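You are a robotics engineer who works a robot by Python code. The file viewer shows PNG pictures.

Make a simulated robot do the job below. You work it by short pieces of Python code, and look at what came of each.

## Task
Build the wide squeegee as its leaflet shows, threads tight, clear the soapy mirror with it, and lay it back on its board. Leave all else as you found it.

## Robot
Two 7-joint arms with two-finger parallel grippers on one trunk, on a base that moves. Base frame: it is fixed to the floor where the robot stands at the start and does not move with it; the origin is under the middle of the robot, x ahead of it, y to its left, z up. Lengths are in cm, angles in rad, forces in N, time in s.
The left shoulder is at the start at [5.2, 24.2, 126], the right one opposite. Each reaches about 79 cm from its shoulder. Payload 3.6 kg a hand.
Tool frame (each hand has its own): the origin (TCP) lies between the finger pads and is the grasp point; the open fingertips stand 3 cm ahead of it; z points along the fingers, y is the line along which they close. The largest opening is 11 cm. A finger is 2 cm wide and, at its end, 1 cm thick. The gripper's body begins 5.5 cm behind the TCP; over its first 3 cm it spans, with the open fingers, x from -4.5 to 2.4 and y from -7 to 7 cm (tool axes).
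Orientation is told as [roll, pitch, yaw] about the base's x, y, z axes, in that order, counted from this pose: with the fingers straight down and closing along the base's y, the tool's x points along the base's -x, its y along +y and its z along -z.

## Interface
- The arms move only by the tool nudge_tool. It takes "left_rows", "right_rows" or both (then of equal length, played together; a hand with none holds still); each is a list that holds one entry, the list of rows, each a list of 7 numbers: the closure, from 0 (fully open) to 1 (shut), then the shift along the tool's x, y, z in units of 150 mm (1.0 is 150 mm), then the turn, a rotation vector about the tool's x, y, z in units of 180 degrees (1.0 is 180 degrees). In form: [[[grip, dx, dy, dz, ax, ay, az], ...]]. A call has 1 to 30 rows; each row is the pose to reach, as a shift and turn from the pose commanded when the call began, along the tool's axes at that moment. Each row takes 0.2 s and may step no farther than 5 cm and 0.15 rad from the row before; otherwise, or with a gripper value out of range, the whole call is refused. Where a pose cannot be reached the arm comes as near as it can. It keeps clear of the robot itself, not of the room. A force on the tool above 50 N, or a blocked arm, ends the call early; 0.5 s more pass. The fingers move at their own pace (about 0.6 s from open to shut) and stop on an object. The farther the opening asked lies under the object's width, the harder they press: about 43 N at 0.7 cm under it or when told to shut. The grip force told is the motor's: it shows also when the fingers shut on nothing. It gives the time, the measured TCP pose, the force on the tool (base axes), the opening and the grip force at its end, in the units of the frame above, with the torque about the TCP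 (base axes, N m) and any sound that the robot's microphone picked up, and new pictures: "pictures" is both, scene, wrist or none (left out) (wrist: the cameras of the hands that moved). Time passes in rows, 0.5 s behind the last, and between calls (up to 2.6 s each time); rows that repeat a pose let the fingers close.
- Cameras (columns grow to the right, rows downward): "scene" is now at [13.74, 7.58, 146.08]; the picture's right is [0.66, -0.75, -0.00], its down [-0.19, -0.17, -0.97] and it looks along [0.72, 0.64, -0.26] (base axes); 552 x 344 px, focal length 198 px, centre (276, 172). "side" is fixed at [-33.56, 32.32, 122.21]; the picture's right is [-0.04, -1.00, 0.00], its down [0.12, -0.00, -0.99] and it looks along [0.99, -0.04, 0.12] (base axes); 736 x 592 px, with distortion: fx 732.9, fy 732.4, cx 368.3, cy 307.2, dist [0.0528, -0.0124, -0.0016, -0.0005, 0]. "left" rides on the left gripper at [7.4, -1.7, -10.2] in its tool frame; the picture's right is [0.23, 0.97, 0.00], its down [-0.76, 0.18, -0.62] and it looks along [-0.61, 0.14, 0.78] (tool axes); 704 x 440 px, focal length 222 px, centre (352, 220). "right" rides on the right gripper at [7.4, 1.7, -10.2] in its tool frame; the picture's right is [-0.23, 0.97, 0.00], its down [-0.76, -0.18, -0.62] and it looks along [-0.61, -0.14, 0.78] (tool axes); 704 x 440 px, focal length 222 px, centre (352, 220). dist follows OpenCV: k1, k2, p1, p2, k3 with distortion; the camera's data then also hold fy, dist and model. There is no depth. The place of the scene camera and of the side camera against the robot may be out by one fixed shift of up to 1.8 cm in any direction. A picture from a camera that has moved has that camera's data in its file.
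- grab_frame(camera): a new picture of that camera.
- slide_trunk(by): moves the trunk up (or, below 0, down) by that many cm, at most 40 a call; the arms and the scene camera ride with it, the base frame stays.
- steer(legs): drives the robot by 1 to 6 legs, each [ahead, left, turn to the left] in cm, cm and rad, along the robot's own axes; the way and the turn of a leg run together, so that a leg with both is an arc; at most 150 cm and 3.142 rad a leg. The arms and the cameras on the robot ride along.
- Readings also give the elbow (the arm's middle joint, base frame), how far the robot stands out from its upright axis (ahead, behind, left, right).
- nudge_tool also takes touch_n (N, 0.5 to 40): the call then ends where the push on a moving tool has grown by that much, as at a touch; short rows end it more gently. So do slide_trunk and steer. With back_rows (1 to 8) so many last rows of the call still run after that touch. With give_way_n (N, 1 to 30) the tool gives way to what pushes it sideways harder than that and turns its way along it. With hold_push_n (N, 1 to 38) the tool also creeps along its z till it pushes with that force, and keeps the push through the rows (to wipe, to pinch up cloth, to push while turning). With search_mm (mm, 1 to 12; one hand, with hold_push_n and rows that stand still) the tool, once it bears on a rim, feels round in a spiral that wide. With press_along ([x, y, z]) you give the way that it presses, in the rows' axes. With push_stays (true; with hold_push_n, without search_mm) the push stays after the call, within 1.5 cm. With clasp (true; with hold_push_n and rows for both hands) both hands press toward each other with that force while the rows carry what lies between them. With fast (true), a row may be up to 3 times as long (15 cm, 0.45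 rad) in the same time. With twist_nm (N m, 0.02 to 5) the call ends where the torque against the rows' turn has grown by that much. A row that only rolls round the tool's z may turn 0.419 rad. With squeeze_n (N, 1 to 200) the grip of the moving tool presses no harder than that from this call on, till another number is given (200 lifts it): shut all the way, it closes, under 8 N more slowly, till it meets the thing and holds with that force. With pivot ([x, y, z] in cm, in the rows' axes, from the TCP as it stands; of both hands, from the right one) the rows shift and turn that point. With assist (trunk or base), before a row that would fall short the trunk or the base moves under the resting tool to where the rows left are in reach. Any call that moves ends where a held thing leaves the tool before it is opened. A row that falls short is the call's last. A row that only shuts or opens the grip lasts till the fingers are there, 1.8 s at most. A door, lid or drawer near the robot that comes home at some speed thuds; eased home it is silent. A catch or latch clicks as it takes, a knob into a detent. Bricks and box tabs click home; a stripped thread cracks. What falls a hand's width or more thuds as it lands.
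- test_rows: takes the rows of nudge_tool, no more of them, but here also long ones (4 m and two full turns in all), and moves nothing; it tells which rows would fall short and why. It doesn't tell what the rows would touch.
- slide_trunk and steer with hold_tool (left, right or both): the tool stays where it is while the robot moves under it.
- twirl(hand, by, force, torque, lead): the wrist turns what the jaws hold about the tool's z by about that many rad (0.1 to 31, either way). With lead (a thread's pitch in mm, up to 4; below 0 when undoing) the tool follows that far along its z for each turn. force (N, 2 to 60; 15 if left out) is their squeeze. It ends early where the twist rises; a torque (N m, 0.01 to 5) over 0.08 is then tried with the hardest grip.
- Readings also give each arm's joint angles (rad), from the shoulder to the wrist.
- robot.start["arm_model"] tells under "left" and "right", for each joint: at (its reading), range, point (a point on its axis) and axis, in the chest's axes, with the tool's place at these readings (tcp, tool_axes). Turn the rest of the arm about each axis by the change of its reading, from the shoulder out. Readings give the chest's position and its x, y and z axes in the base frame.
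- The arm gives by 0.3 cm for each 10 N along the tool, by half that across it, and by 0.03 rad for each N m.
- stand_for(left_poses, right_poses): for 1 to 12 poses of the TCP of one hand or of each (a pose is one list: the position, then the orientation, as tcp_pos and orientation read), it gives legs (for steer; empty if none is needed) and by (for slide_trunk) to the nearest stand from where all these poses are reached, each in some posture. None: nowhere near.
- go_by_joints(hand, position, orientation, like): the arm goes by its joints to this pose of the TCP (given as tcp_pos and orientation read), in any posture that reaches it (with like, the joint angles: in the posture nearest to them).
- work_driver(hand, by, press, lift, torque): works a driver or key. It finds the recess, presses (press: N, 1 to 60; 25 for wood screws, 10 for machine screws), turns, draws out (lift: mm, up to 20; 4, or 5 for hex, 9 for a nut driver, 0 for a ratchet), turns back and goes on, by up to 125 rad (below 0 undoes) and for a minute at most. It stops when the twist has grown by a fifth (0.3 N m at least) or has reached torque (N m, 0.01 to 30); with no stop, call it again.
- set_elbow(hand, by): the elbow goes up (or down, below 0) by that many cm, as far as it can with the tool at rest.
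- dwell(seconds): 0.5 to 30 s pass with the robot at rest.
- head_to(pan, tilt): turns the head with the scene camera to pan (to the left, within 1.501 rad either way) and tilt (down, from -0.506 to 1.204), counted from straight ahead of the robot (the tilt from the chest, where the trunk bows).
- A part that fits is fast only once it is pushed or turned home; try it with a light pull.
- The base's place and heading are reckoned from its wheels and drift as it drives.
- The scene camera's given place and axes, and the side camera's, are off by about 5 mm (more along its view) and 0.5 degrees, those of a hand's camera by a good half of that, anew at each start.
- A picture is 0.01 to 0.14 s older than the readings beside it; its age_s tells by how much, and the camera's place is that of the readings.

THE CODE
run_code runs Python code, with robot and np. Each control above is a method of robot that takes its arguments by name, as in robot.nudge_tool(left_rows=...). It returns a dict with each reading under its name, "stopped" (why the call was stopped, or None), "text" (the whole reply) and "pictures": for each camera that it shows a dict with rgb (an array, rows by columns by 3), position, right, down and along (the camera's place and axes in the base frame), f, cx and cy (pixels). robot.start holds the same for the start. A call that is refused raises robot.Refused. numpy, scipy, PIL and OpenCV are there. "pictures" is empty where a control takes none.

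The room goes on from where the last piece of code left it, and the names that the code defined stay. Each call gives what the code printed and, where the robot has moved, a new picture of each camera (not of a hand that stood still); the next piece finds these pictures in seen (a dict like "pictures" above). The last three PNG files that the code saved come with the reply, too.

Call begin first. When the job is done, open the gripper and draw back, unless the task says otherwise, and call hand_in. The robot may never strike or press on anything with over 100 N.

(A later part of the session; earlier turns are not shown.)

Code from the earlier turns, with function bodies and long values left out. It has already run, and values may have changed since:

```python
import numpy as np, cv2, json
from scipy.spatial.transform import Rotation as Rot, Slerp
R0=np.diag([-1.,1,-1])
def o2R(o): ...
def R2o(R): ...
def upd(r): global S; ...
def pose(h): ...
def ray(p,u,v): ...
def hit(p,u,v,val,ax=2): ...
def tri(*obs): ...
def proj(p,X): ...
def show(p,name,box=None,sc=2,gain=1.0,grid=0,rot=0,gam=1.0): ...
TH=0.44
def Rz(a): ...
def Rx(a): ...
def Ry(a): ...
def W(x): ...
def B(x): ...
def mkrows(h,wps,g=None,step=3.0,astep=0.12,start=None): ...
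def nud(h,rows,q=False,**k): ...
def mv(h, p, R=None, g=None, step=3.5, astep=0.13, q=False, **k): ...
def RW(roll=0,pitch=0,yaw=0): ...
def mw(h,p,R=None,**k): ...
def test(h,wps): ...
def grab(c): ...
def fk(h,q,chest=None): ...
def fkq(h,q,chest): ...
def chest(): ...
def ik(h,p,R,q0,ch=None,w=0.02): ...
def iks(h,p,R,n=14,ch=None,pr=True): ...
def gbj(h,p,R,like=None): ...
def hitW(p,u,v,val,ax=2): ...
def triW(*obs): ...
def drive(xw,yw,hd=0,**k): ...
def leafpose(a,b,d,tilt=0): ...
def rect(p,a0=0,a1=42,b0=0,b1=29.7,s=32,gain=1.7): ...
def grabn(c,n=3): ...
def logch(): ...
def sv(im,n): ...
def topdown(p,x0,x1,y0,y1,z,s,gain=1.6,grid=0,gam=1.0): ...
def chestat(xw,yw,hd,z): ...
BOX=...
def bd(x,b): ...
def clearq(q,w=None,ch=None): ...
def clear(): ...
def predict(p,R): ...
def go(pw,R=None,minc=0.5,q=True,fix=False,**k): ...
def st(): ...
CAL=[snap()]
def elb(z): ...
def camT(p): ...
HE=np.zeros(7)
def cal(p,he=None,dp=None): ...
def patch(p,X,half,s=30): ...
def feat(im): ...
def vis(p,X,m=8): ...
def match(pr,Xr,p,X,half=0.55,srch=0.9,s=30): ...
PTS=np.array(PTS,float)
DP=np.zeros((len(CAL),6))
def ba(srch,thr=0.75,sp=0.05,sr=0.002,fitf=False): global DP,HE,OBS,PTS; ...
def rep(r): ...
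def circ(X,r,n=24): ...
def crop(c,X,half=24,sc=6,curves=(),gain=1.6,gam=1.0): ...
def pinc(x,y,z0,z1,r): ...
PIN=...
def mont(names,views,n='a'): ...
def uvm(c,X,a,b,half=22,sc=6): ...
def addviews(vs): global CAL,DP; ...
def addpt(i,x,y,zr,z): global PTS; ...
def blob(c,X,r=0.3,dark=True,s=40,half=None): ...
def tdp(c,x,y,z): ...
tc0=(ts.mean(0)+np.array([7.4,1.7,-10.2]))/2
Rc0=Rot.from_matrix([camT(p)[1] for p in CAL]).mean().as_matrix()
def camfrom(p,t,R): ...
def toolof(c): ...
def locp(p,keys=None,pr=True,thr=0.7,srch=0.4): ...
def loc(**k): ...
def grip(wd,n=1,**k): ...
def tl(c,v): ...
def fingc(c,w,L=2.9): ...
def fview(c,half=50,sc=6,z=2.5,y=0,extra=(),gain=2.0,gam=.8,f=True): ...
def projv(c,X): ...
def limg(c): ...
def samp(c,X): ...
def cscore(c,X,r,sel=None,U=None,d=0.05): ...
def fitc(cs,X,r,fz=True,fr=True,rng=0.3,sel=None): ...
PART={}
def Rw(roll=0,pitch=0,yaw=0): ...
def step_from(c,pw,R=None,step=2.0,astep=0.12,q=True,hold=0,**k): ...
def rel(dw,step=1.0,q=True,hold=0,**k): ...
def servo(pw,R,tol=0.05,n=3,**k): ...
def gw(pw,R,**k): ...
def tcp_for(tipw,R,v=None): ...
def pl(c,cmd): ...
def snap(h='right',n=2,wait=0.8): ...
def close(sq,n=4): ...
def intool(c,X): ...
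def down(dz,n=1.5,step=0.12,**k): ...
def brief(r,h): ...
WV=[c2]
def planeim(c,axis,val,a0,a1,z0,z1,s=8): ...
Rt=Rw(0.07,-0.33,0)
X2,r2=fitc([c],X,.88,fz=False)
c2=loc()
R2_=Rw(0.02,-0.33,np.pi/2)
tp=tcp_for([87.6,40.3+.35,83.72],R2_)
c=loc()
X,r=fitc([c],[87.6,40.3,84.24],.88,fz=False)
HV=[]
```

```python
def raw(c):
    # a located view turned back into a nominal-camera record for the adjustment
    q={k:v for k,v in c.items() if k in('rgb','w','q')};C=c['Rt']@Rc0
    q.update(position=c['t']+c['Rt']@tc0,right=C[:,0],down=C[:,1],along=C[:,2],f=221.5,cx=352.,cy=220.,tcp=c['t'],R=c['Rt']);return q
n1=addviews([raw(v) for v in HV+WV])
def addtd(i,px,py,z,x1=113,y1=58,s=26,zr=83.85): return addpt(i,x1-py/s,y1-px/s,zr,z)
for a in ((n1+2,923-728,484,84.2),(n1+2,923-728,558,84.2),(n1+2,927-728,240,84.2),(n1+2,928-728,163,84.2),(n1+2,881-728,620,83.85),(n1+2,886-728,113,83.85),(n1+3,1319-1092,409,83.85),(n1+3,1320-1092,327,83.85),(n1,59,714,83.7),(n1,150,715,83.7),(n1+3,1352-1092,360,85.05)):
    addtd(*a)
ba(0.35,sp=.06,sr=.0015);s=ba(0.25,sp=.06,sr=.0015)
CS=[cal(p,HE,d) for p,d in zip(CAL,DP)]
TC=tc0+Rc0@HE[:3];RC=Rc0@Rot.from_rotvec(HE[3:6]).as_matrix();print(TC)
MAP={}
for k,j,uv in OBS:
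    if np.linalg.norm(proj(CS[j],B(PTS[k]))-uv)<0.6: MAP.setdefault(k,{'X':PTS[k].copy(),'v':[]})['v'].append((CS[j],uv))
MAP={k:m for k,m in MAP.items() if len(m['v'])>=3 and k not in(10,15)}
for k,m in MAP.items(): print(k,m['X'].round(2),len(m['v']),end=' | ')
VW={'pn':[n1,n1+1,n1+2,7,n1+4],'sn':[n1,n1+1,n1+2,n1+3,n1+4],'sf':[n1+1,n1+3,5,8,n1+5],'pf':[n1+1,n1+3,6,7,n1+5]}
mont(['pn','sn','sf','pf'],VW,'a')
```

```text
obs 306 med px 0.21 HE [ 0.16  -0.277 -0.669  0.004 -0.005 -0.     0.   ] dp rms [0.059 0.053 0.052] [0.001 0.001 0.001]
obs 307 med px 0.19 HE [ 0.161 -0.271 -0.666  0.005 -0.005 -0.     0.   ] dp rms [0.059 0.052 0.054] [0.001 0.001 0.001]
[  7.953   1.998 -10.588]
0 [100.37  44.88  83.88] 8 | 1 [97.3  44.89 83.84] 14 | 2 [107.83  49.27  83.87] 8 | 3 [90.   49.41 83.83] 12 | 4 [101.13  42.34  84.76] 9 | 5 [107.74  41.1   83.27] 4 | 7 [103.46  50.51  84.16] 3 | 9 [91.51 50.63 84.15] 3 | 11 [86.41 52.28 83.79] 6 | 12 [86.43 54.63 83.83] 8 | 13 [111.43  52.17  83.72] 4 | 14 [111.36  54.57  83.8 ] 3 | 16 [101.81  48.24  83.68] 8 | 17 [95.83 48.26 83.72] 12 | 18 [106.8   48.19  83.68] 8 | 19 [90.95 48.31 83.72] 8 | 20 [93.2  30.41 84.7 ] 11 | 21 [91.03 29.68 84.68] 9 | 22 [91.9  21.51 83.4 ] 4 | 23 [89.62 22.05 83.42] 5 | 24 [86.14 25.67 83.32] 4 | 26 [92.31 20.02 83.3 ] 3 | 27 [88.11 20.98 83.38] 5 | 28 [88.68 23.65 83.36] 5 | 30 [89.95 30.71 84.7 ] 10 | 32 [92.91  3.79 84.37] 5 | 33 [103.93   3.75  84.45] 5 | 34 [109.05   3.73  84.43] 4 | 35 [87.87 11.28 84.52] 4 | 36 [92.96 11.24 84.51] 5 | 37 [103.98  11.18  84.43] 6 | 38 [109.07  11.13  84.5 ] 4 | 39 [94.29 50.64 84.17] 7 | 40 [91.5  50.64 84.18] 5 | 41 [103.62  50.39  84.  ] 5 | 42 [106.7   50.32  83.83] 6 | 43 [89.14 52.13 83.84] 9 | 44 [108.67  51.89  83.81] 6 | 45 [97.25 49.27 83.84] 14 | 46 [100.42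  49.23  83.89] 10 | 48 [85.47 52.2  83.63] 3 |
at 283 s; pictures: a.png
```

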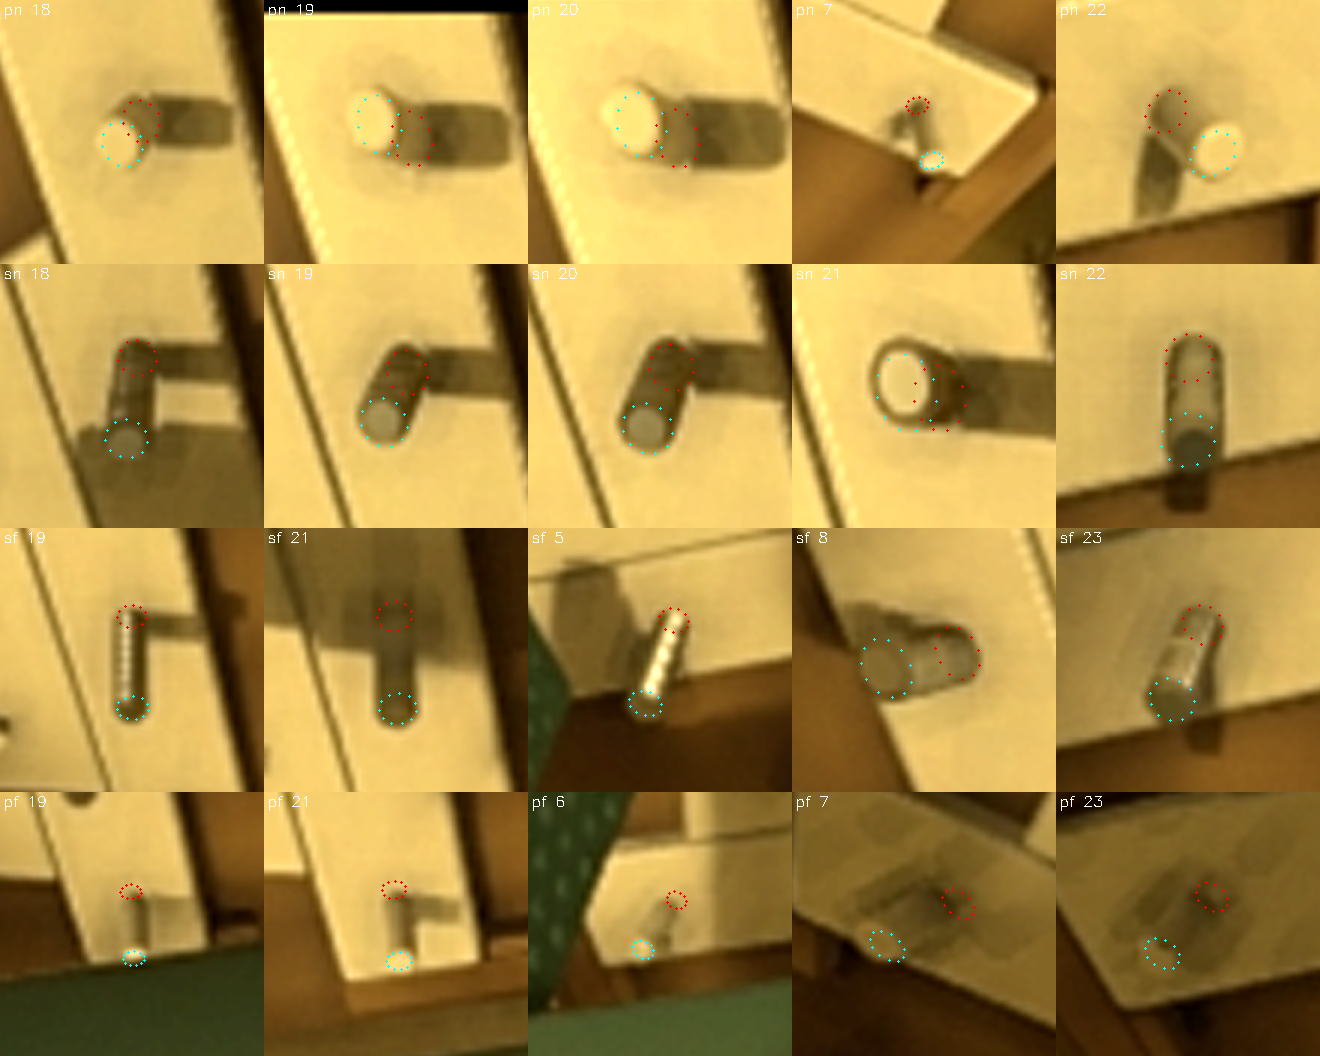

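```python
print('spout tip',triW((CS[13],551,137),(HV[3],141,270)),'spout top',triW((CS[13],566,158),(HV[3],140,283)),'lever',triW((CS[13],597,245),(HV[3],108,372)))
PIN['pn']=[88.33,53.55,83.85,85.35,.24];PIN['sn']=[93.45,53.48,83.85,86.2,.25];PIN['sf']=[104.42,53.39,83.85,86.2,.25];PIN['pf']=[109.5,53.32,83.85,85.35,.24]
HY=-0.009
gw([95,45,94],Rw(0,0,0));r=upd(robot.slide_trunk(by=5));gw([95,30,95],Rw(0,0,0));elb(128);gw([97,10,93],Rw(0,0,0));grip(5.8,2)
gw([98.42,4.95,89.5],Rw(0,0,-0.006));st()
c=servo([98.42,4.95,88.3],Rw(0,0,-0.006),tol=.07)
sv(np.hstack([topdown(c,86,110,0,10,84.45,36,grid=1,gam=.8),topdown(c,86,110,0,10,83.55,36,grid=1,gam=.8)]),'a')
```

```text
spout tip (array([106.01,  30.89,  85.99]), [0.41, 0.41]) spout top (array([106.75,  31.49,  87.51]), [0.07, 0.07]) lever (array([109.78,  31.32,  93.94]), [0.03, 0.03])
tcp [98.64  4.84 89.65] [-0.004  0.003 -0.01 ] F [-0.08 -0.4  -0.4 ] w 5.83 elb [ 96.86 -12.72 131.69] q [ 1.17  1.67 -2.2   2.18  1.02 -0.85  1.8 ] (6.9, 'fore', 'glass')
servo 3 at [98.46  5.01 88.3 ] [ 0.002 -0.005 -0.007] err [-0.04 -0.06  0.  ] n 3 read [98.4   5.   88.27]
at 296 s; pictures: scene, right, left, side, a.png
```

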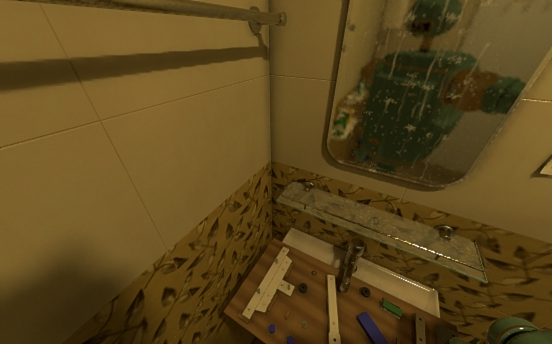

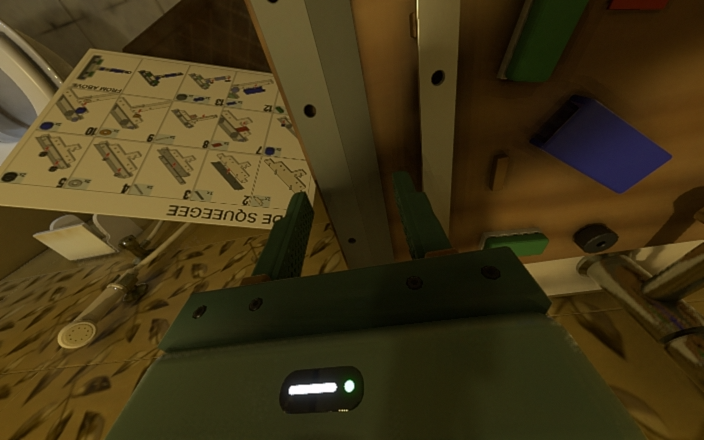

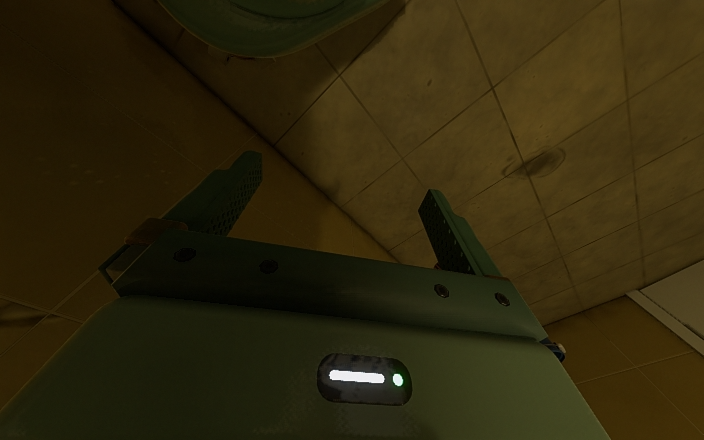

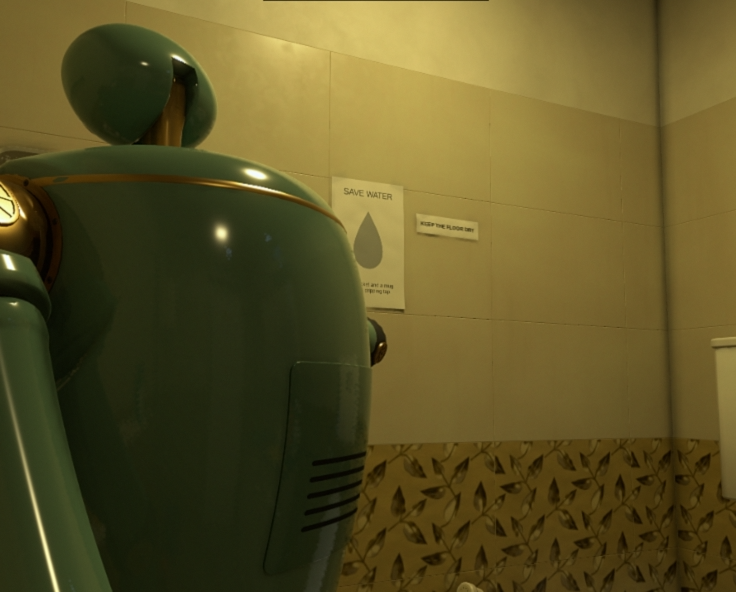

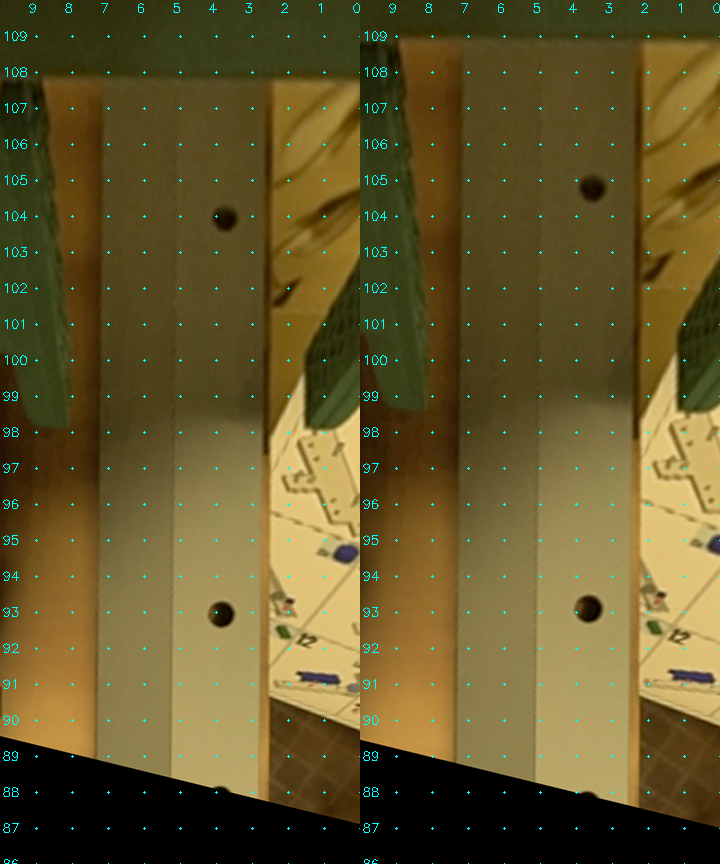

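```python
BOX['spout']=([105,29.8,84],[113,33,91]);BOX['lever']=([109,30.3,92.5],[117,32.5,96.5]);BOX['tap']=([112,28.5,82],[123,34.5,96])
grip(5.3,3)
r=step_from(c,[98.42,4.98,86.6],Rw(0,0,-0.009),step=.5,touch_n=2.5,q=False)
r=down(1.0,2.5,step=.12,q=False)
close(7,6);c=loc();print(c['F'],c['w'])
rel([0,0,1.0],step=.2);c2=loc();print(c2['F'],c2['w'])
sv(np.hstack([fview(c,110,3,z=1),fview(c2,110,3,z=1)]),'a')
```

```text
right W [98.18  4.93 86.56] ori [-0.001  0.004 -0.008] F [-0.53 -0.19  0.  ] M [0.01 0.   0.  ] w 5.27 elb [ 99. -11. 130.] []
right W [98.28  4.78 85.91] ori [-0.001  0.004 -0.008] F [-0.44 -0.46  1.4 ] M [ 0.02 -0.01  0.03] w 5.27 elb [ 99. -10. 130.] ["stopped in row 9 (right hand): the force on the tool changed by as much as was asked; the commanded pose now lies on the row's line, as far along as the tool got"]
closed w 4.48 ff 5.2 F [-1.08  0.06  0.5 ] None
loc [98.33  4.77 85.92] [ 0.     0.003 -0.009] read [98.21  4.72 85.84] n 1 / 2 med 2.05
[-0.94 -0.11 -0.1 ] 4.48
loc [98.49  4.85 86.89] [-0.001  0.003 -0.007] read [98.49  4.87 86.82] n 2 / 2 med 0.30000000000000004
[-0.63  0.07 -0.8 ] 4.48
at 306 s; pictures: scene, right, side, a.png
```

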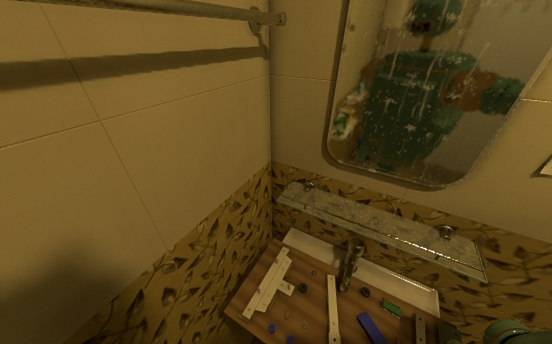

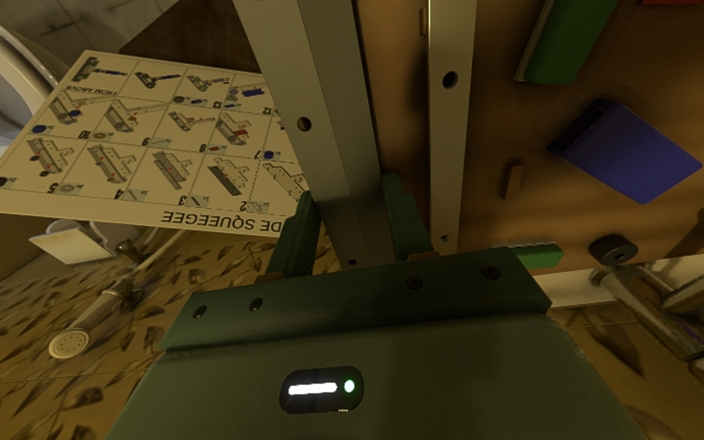

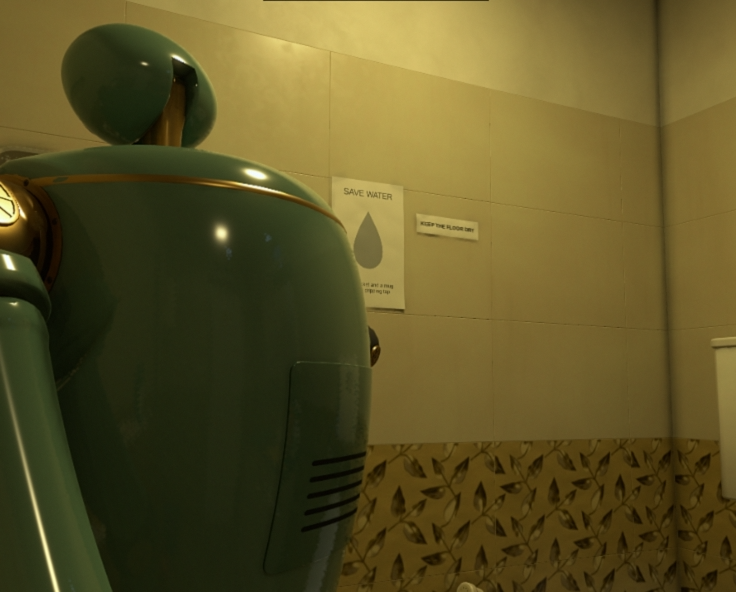

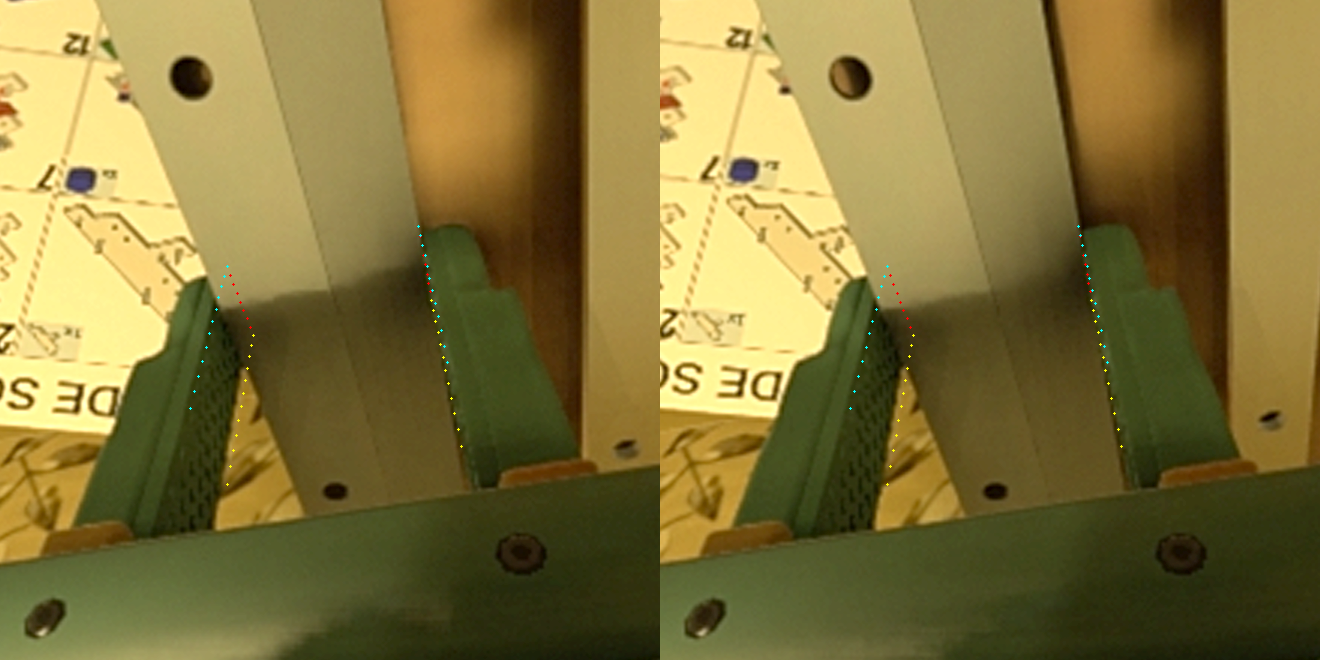

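```python
def hand(c):
    q=camfrom({k:v for k,v in c.items() if k!='_l'},np.zeros(3),Rz(TH)@R0);q['tw']=np.zeros(3);q['Rw']=R0;return q
def holes(c,z,guess,r=.33,rng=.3):
    h=hand(c);return [fitc([h],[x,y,z],r,fz=False,rng=rng) for x,y in guess]
for z in (-1.37,-1.47,-1.57):
    H=holes(c2,z,[(-5.4,-1.1),(5.6,-1.1)]);print(z,H,np.linalg.norm(H[0][0]-H[1][0]))
rel([0,0,2],step=.6);gw([92.5,8,93],Rw(0,0,-.009),step=1.5);gw([92.5,42,93],Rw(0,0,-.009),step=1.5);r=upd(robot.slide_trunk(by=-1))
gw([98.9,54.55,92],Rw(0,0,-.009),step=1.5);st();c=loc()
H=holes(c,-1.47,[(-5.4,-1.1),(5.6,-1.1)]);print(H)
sv(fview(c,150,3,z=1),'a')
```

```text
-1.37 [(array([-5.419, -1.174, -1.37 ]), np.float64(0.35222051326015874)), (array([ 5.477, -1.177, -1.37 ]), np.float64(0.3140216618775937))] 10.896441155685327
-1.47 [(array([-5.398, -1.201, -1.47 ]), np.float64(0.35505595457336964)), (array([ 5.589, -1.204, -1.47 ]), np.float64(0.3169327317527363))] 10.987279862301056
-1.57 [(array([-5.377, -1.228, -1.57 ]), np.float64(0.35777045277410474)), (array([ 5.701, -1.231, -1.57 ]), np.float64(0.3195383345363144))] 11.078619820314652
tcp [98.95 54.53 91.89] [-0.001  0.004 -0.009] F [-0.18 -0.14  0.  ] w 4.48 elb [102.46  27.26 120.19] q [ 1.25  0.25 -1.68  1.26  1.72 -1.52  2.24] (3.8, 'elbow', 'glass')
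loc [98.97 54.4  91.91] [ 0.001  0.003 -0.008] read [98.95 54.5  91.89] n 9 / 9 med 0.2
[(array([-5.422, -1.146, -1.47 ]), np.float64(0.33649719776381953)), (array([ 5.556, -1.212, -1.47 ]), np.float64(0.31504077092854715))]
at 317 s; pictures: scene, right, left, side, a.png
```

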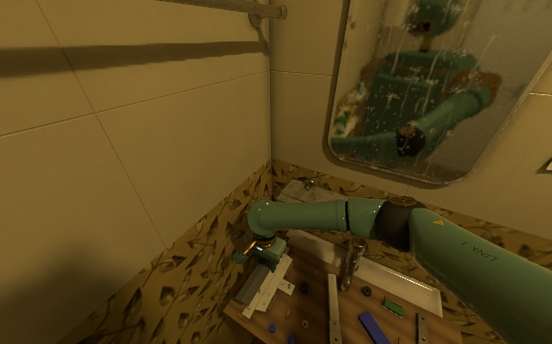

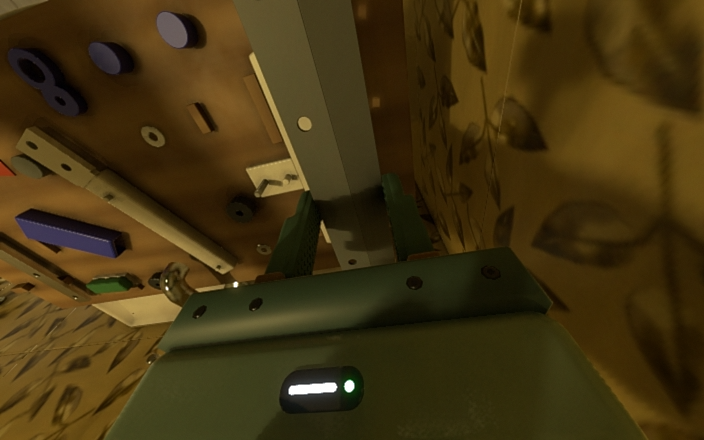

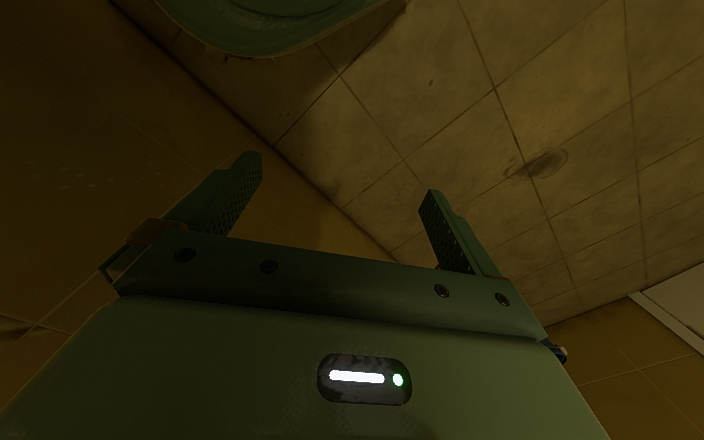

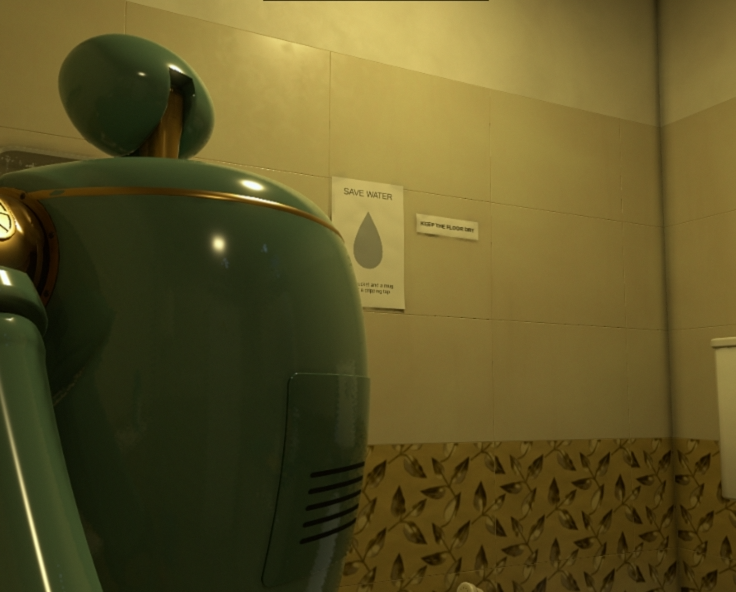

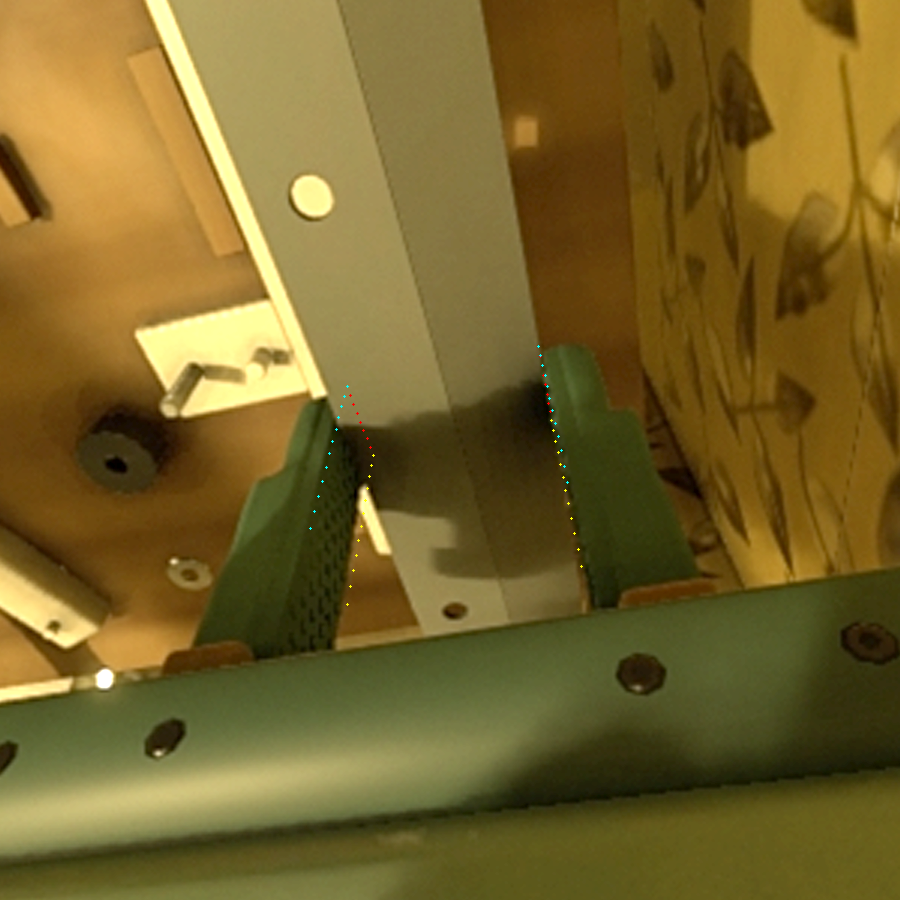

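```python
def approach(pw,R,zs,tol=0.035,extra=3,tn=2.5,**k):
    pw=np.array(pw,float);c=loc(pr=False,**k);zs=list(zs);i=0
    while True:
        z=zs[min(i,len(zs)-1)];r=step_from(c,[pw[0],pw[1],z],R,step=.6,touch_n=tn)
        c=loc(pr=False,**k);e=pw[:2]-c['tw'][:2];da=Rot.from_matrix(R@c['Rw'].T).as_rotvec()
        print(' z',c['tw'][2].round(2),'err',e.round(3),da.round(4),'n',c['n'],'F',c['F']);i+=1
        if r['stopped'] or (i>=len(zs) and np.linalg.norm(e)<tol) or i>=len(zs)+extra: return c
Rb=Rw(0,0,-0.006);TB=[98.86,54.63]
c=approach(TB,Rb,[89.5,88.7,88.3,88.15])
ex=[(circ(PIN[k][:2]+[86.2],.25,12),(0,255,0)) for k in('sn','sf')]
sv(np.hstack([crop(c,PIN['sn'][:2]+[86.4],30,9,ex),crop(c,PIN['sf'][:2]+[86.4],30,9,ex)]),'a')
```

```text
z 89.34 err [ 0.148 -0.127] [-0.001 -0.003  0.002] n 9 F [ 0.4   0.14 -0.4 ]
 z 88.76 err [-0.062 -0.006] [-0.    -0.002  0.002] n 9 F [ 0.42 -0.75 -0.5 ]
 z 88.28 err [-0.021 -0.02 ] [0.008 0.001 0.002] n 8 F [-0.18 -0.14 -0.8 ]
 z 88.19 err [ 0.004 -0.012] [-0.004  0.005 -0.006] n 7 F [-0.4  -0.14 -0.2 ]
at 325 s; pictures: scene, right, side, a.png
```

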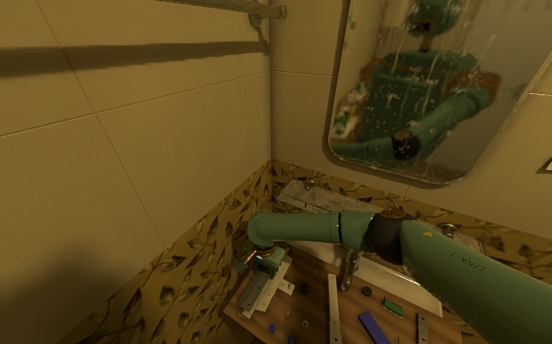

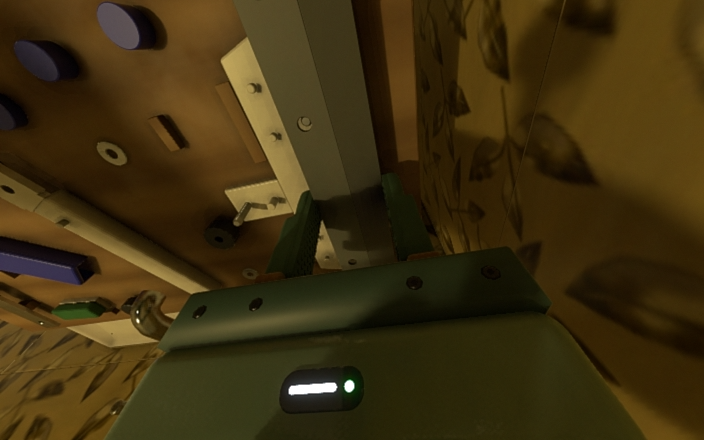

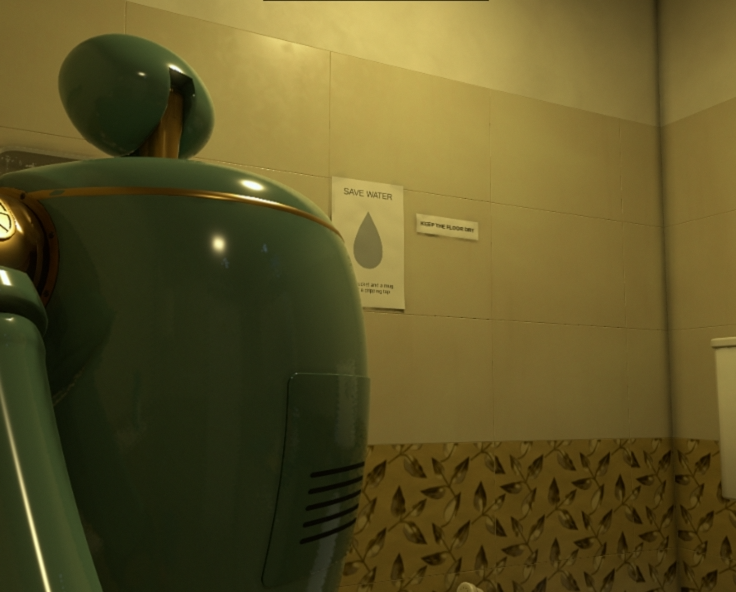

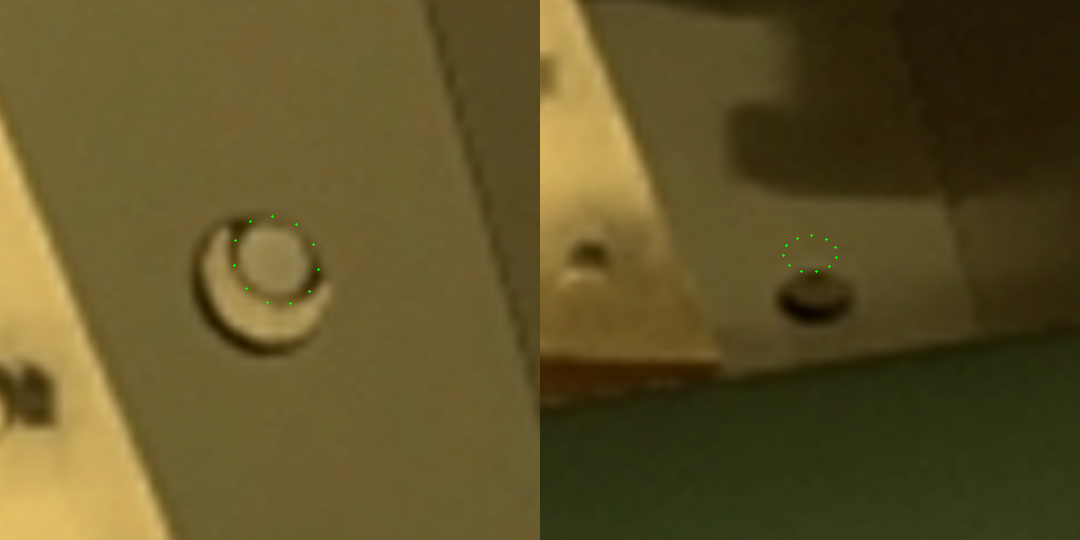

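```python
def step_half(c,pw,R,**k):
    Rm=Rot.from_rotvec(0.5*Rot.from_matrix(R@c['Rw'].T).as_rotvec()).as_matrix()@c['Rw'];return step_from(c,pw,Rm,**k)
r=step_half(c,TB+[87.4],Rb,step=.12,touch_n=2,q=False);c=loc();print(c['F'],holes(c,-1.47,[(-5.4,-1.1),(5.6,-1.1)]))
sv(np.hstack([crop(c,PIN['sn'][:2]+[86.0],30,9,ex),crop(c,PIN['sf'][:2]+[86.0],30,9,ex)]),'a')
```

```text
right W [98.75 54.69 87.49] ori [ 0.003 -0.005 -0.009] F [ 0.55 -0.48 -0.7 ] M [-0.02 -0.   -0.01] w 4.48 elb [100.  28. 117.] []
loc [98.79 54.63 87.46] [ 0.003 -0.004 -0.009] read [98.77 54.68 87.5 ] n 6 / 9 med 0.3
[-0.04 -0.31 -0.8 ] [(array([-5.362, -1.115, -1.47 ]), np.float64(0.33926133443502715)), (array([ 5.506, -1.125, -1.47 ]), np.float64(0.295541295045324))]
at 327 s; pictures: scene, right, side, a.png
```

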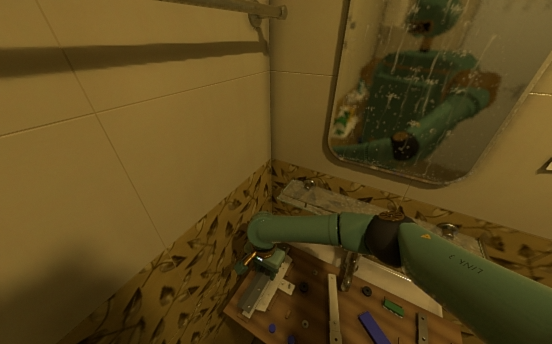

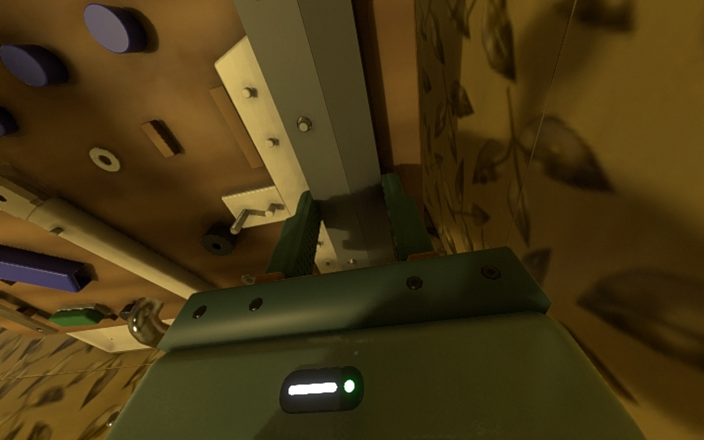

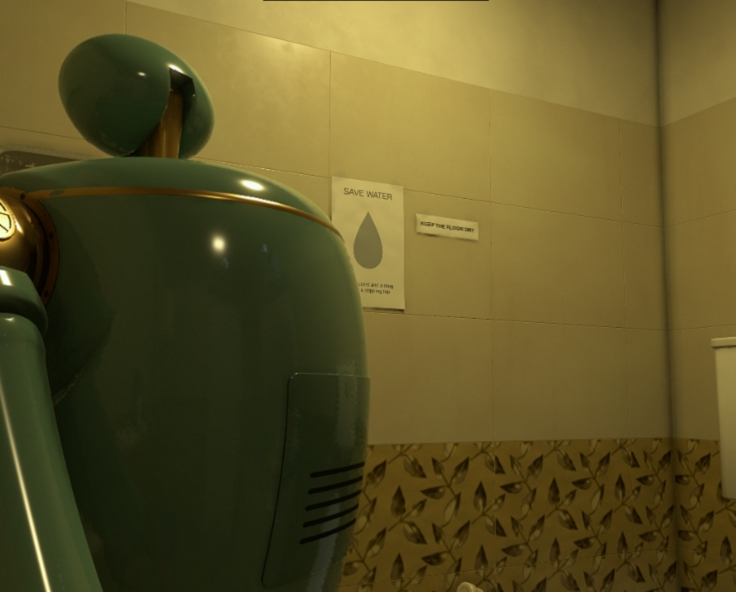

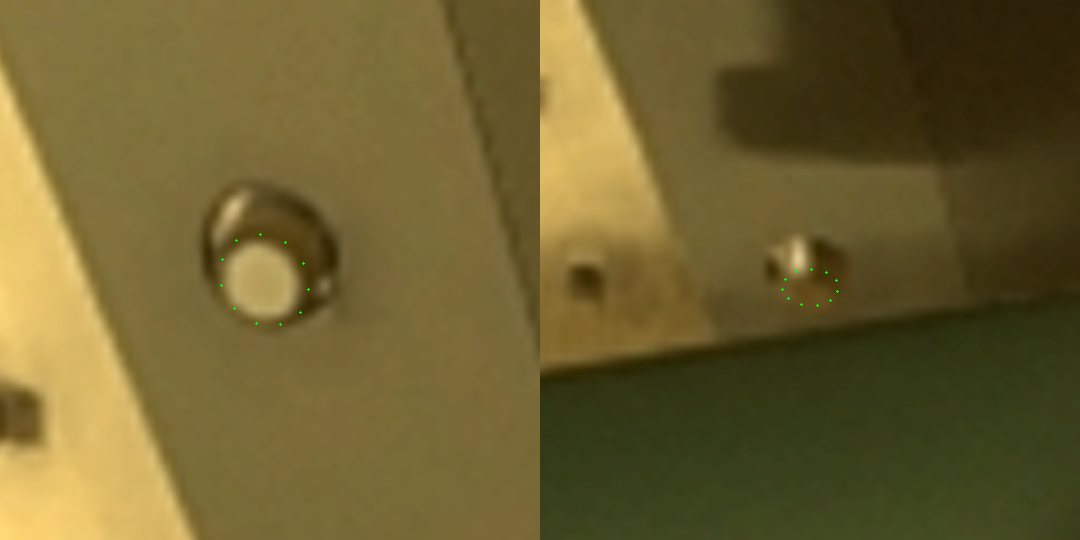

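```python
r=step_half(c,TB+[86.45],Rb,step=.12,touch_n=2,q=False);c=loc();print(c['F']);im1=fview(c,130,2.5 and 3,z=1,f=False)
if c['tw'][2]<86.85:
    grip(5.4,4);rel([0,0,3.5]);c=loc()
    sv(np.hstack([topdown(c,85,113,48,60,84.05,28,gam=.8,grid=1)]),'b')
sv(im1,'a')
```

```text
right W [98.78 54.43 86.71] ori [ 0.001 -0.005 -0.009] F [-0.27  0.13  1.2 ] M [-0.06  0.02 -0.01] w 4.48 elb [100.  28. 117.] ["stopped in row 9 (right hand): the force on the tool changed by as much as was asked; the commanded pose now lies on the row's line, as far along as the tool got"]
loc [98.85 54.56 86.73] [ 0.001 -0.004 -0.009] read [98.78 54.43 86.71] n 5 / 9 med 0.3
[-0.57 -0.51  1.  ]
loc [98.87 54.57 90.21] [ 0.001 -0.003 -0.007] read [98.98 54.59 90.21] n 11 / 13 med 0.3
at 334 s; pictures: scene, right, side, b.png, a.png
```

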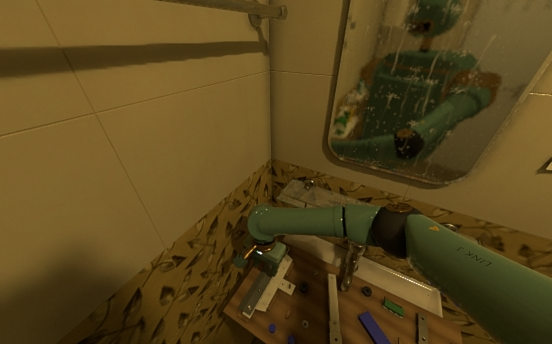

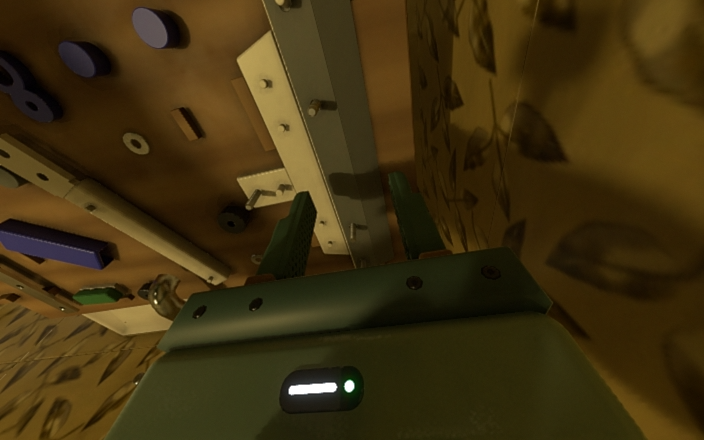

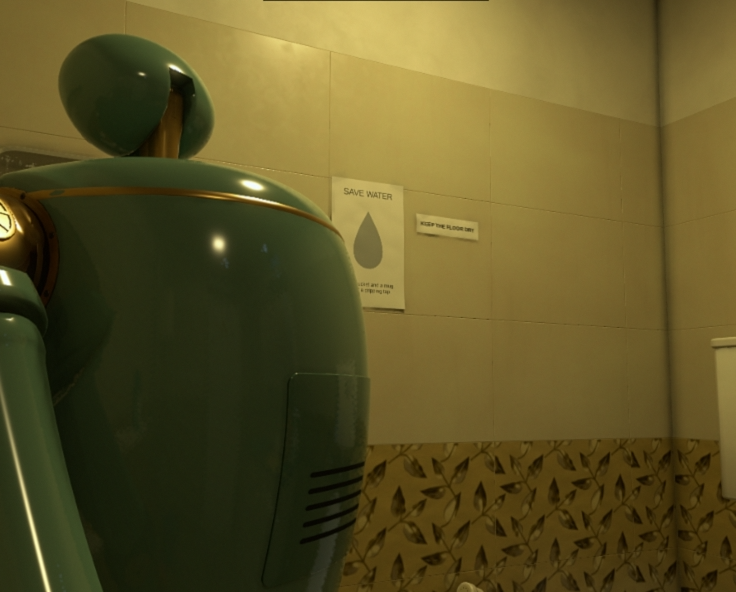

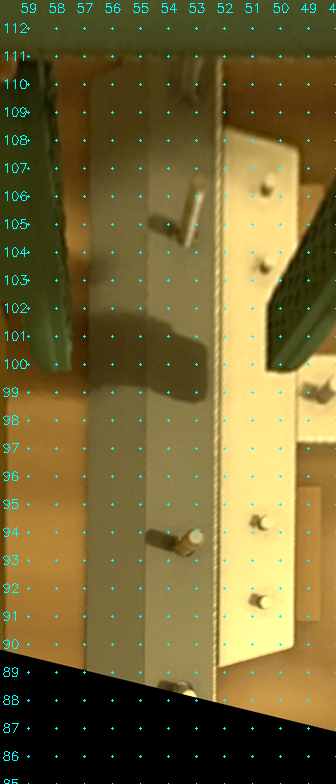

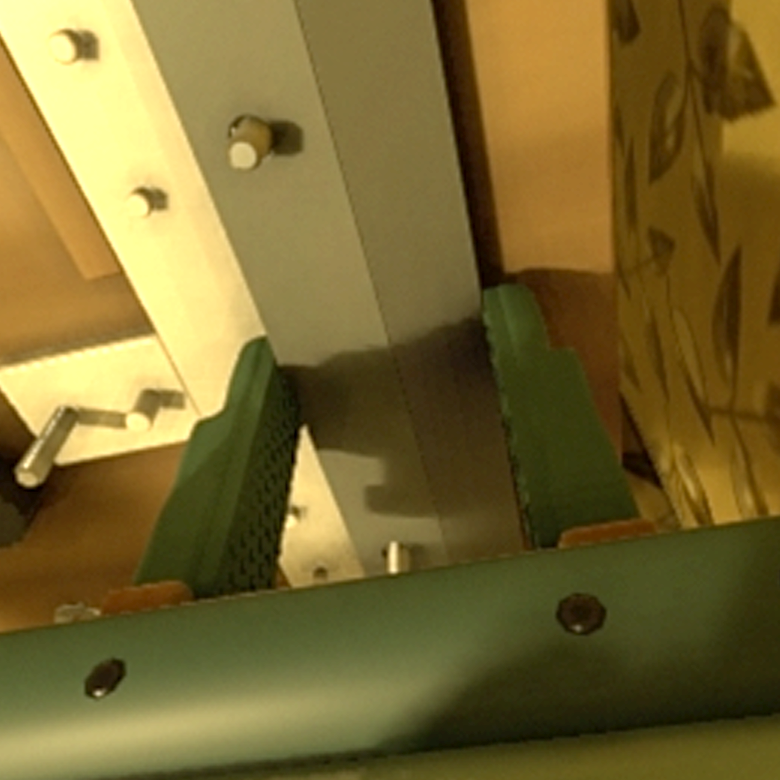

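```python
for k in (31,32,33,34): MAP.pop(k,None)
nud('right',[[1,0,0,0,0,0,0]]*4,q=True);gw([98.9,53.5,88],Rw(0,0,0));r=down(1.6,3,step=.15,q=False);c=loc();print(c['F'])
gw([98.9,53,91],Rw(0,0,0));grip(6,3);gw([98.9,50,92],Rw(0,-0.2,np.pi/2));c=loc()
sv(np.rot90(topdown(c,85,113,48,60,84.05,45,gam=.8,grid=1),-1).copy(),'a')
gw([95,42,94],Rw(0,0,0.6));upd(robot.slide_trunk(by=1));gw([95,30,95],Rw(0,0,0));elb(128);gw([97,12,93],Rw(0,0,0));grip(3.0,3)
gw([98.47,11.2,90],Rw(0,0,-0.007));c=approach([98.47,11.21],Rw(0,0,-.007),[88.8,88.2],tol=.06)
sv(np.hstack([topdown(c,86,110,6,16,84.48,36,grid=1,gam=.8)]),'b')
```

```text
right W [98.8  53.6  87.03] ori [ 0.    -0.001  0.   ] F [-1.05 -0.83  1.2 ] M [-0.03  0.03  0.03] w 0.0 elb [101.  27. 117.] ["stopped in row 9 (right hand): the force on the tool changed by as much as was asked; the commanded pose now lies on the row's line, as far along as the tool got"]
loc [98.79 53.56 87.08] [ 0.001 -0.001 -0.001] read [98.81 53.6  87.03] n 7 / 11 med 0.3
[-0.76  0.03  1.2 ]
loc [99.05 50.   92.13] [-0.001 -0.2    1.567] read [99.11 49.85 92.16] n 10 / 19 med 0.6
 z 88.71 err [0.154 0.008] [0.005 0.001 0.001] n 4 F [-0.64  0.52  0.7 ]
 z 88.19 err [-0.03   0.059] [-0.004 -0.004  0.001] n 4 F [ 0.46 -0.44  0.1 ]
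 z 88.17 err [ 0.015 -0.017] [-0.004 -0.003  0.002] n 4 F [ 1.1  -0.96 -0.8 ]
at 362 s; pictures: scene, right, left, side, a.png, b.png
```

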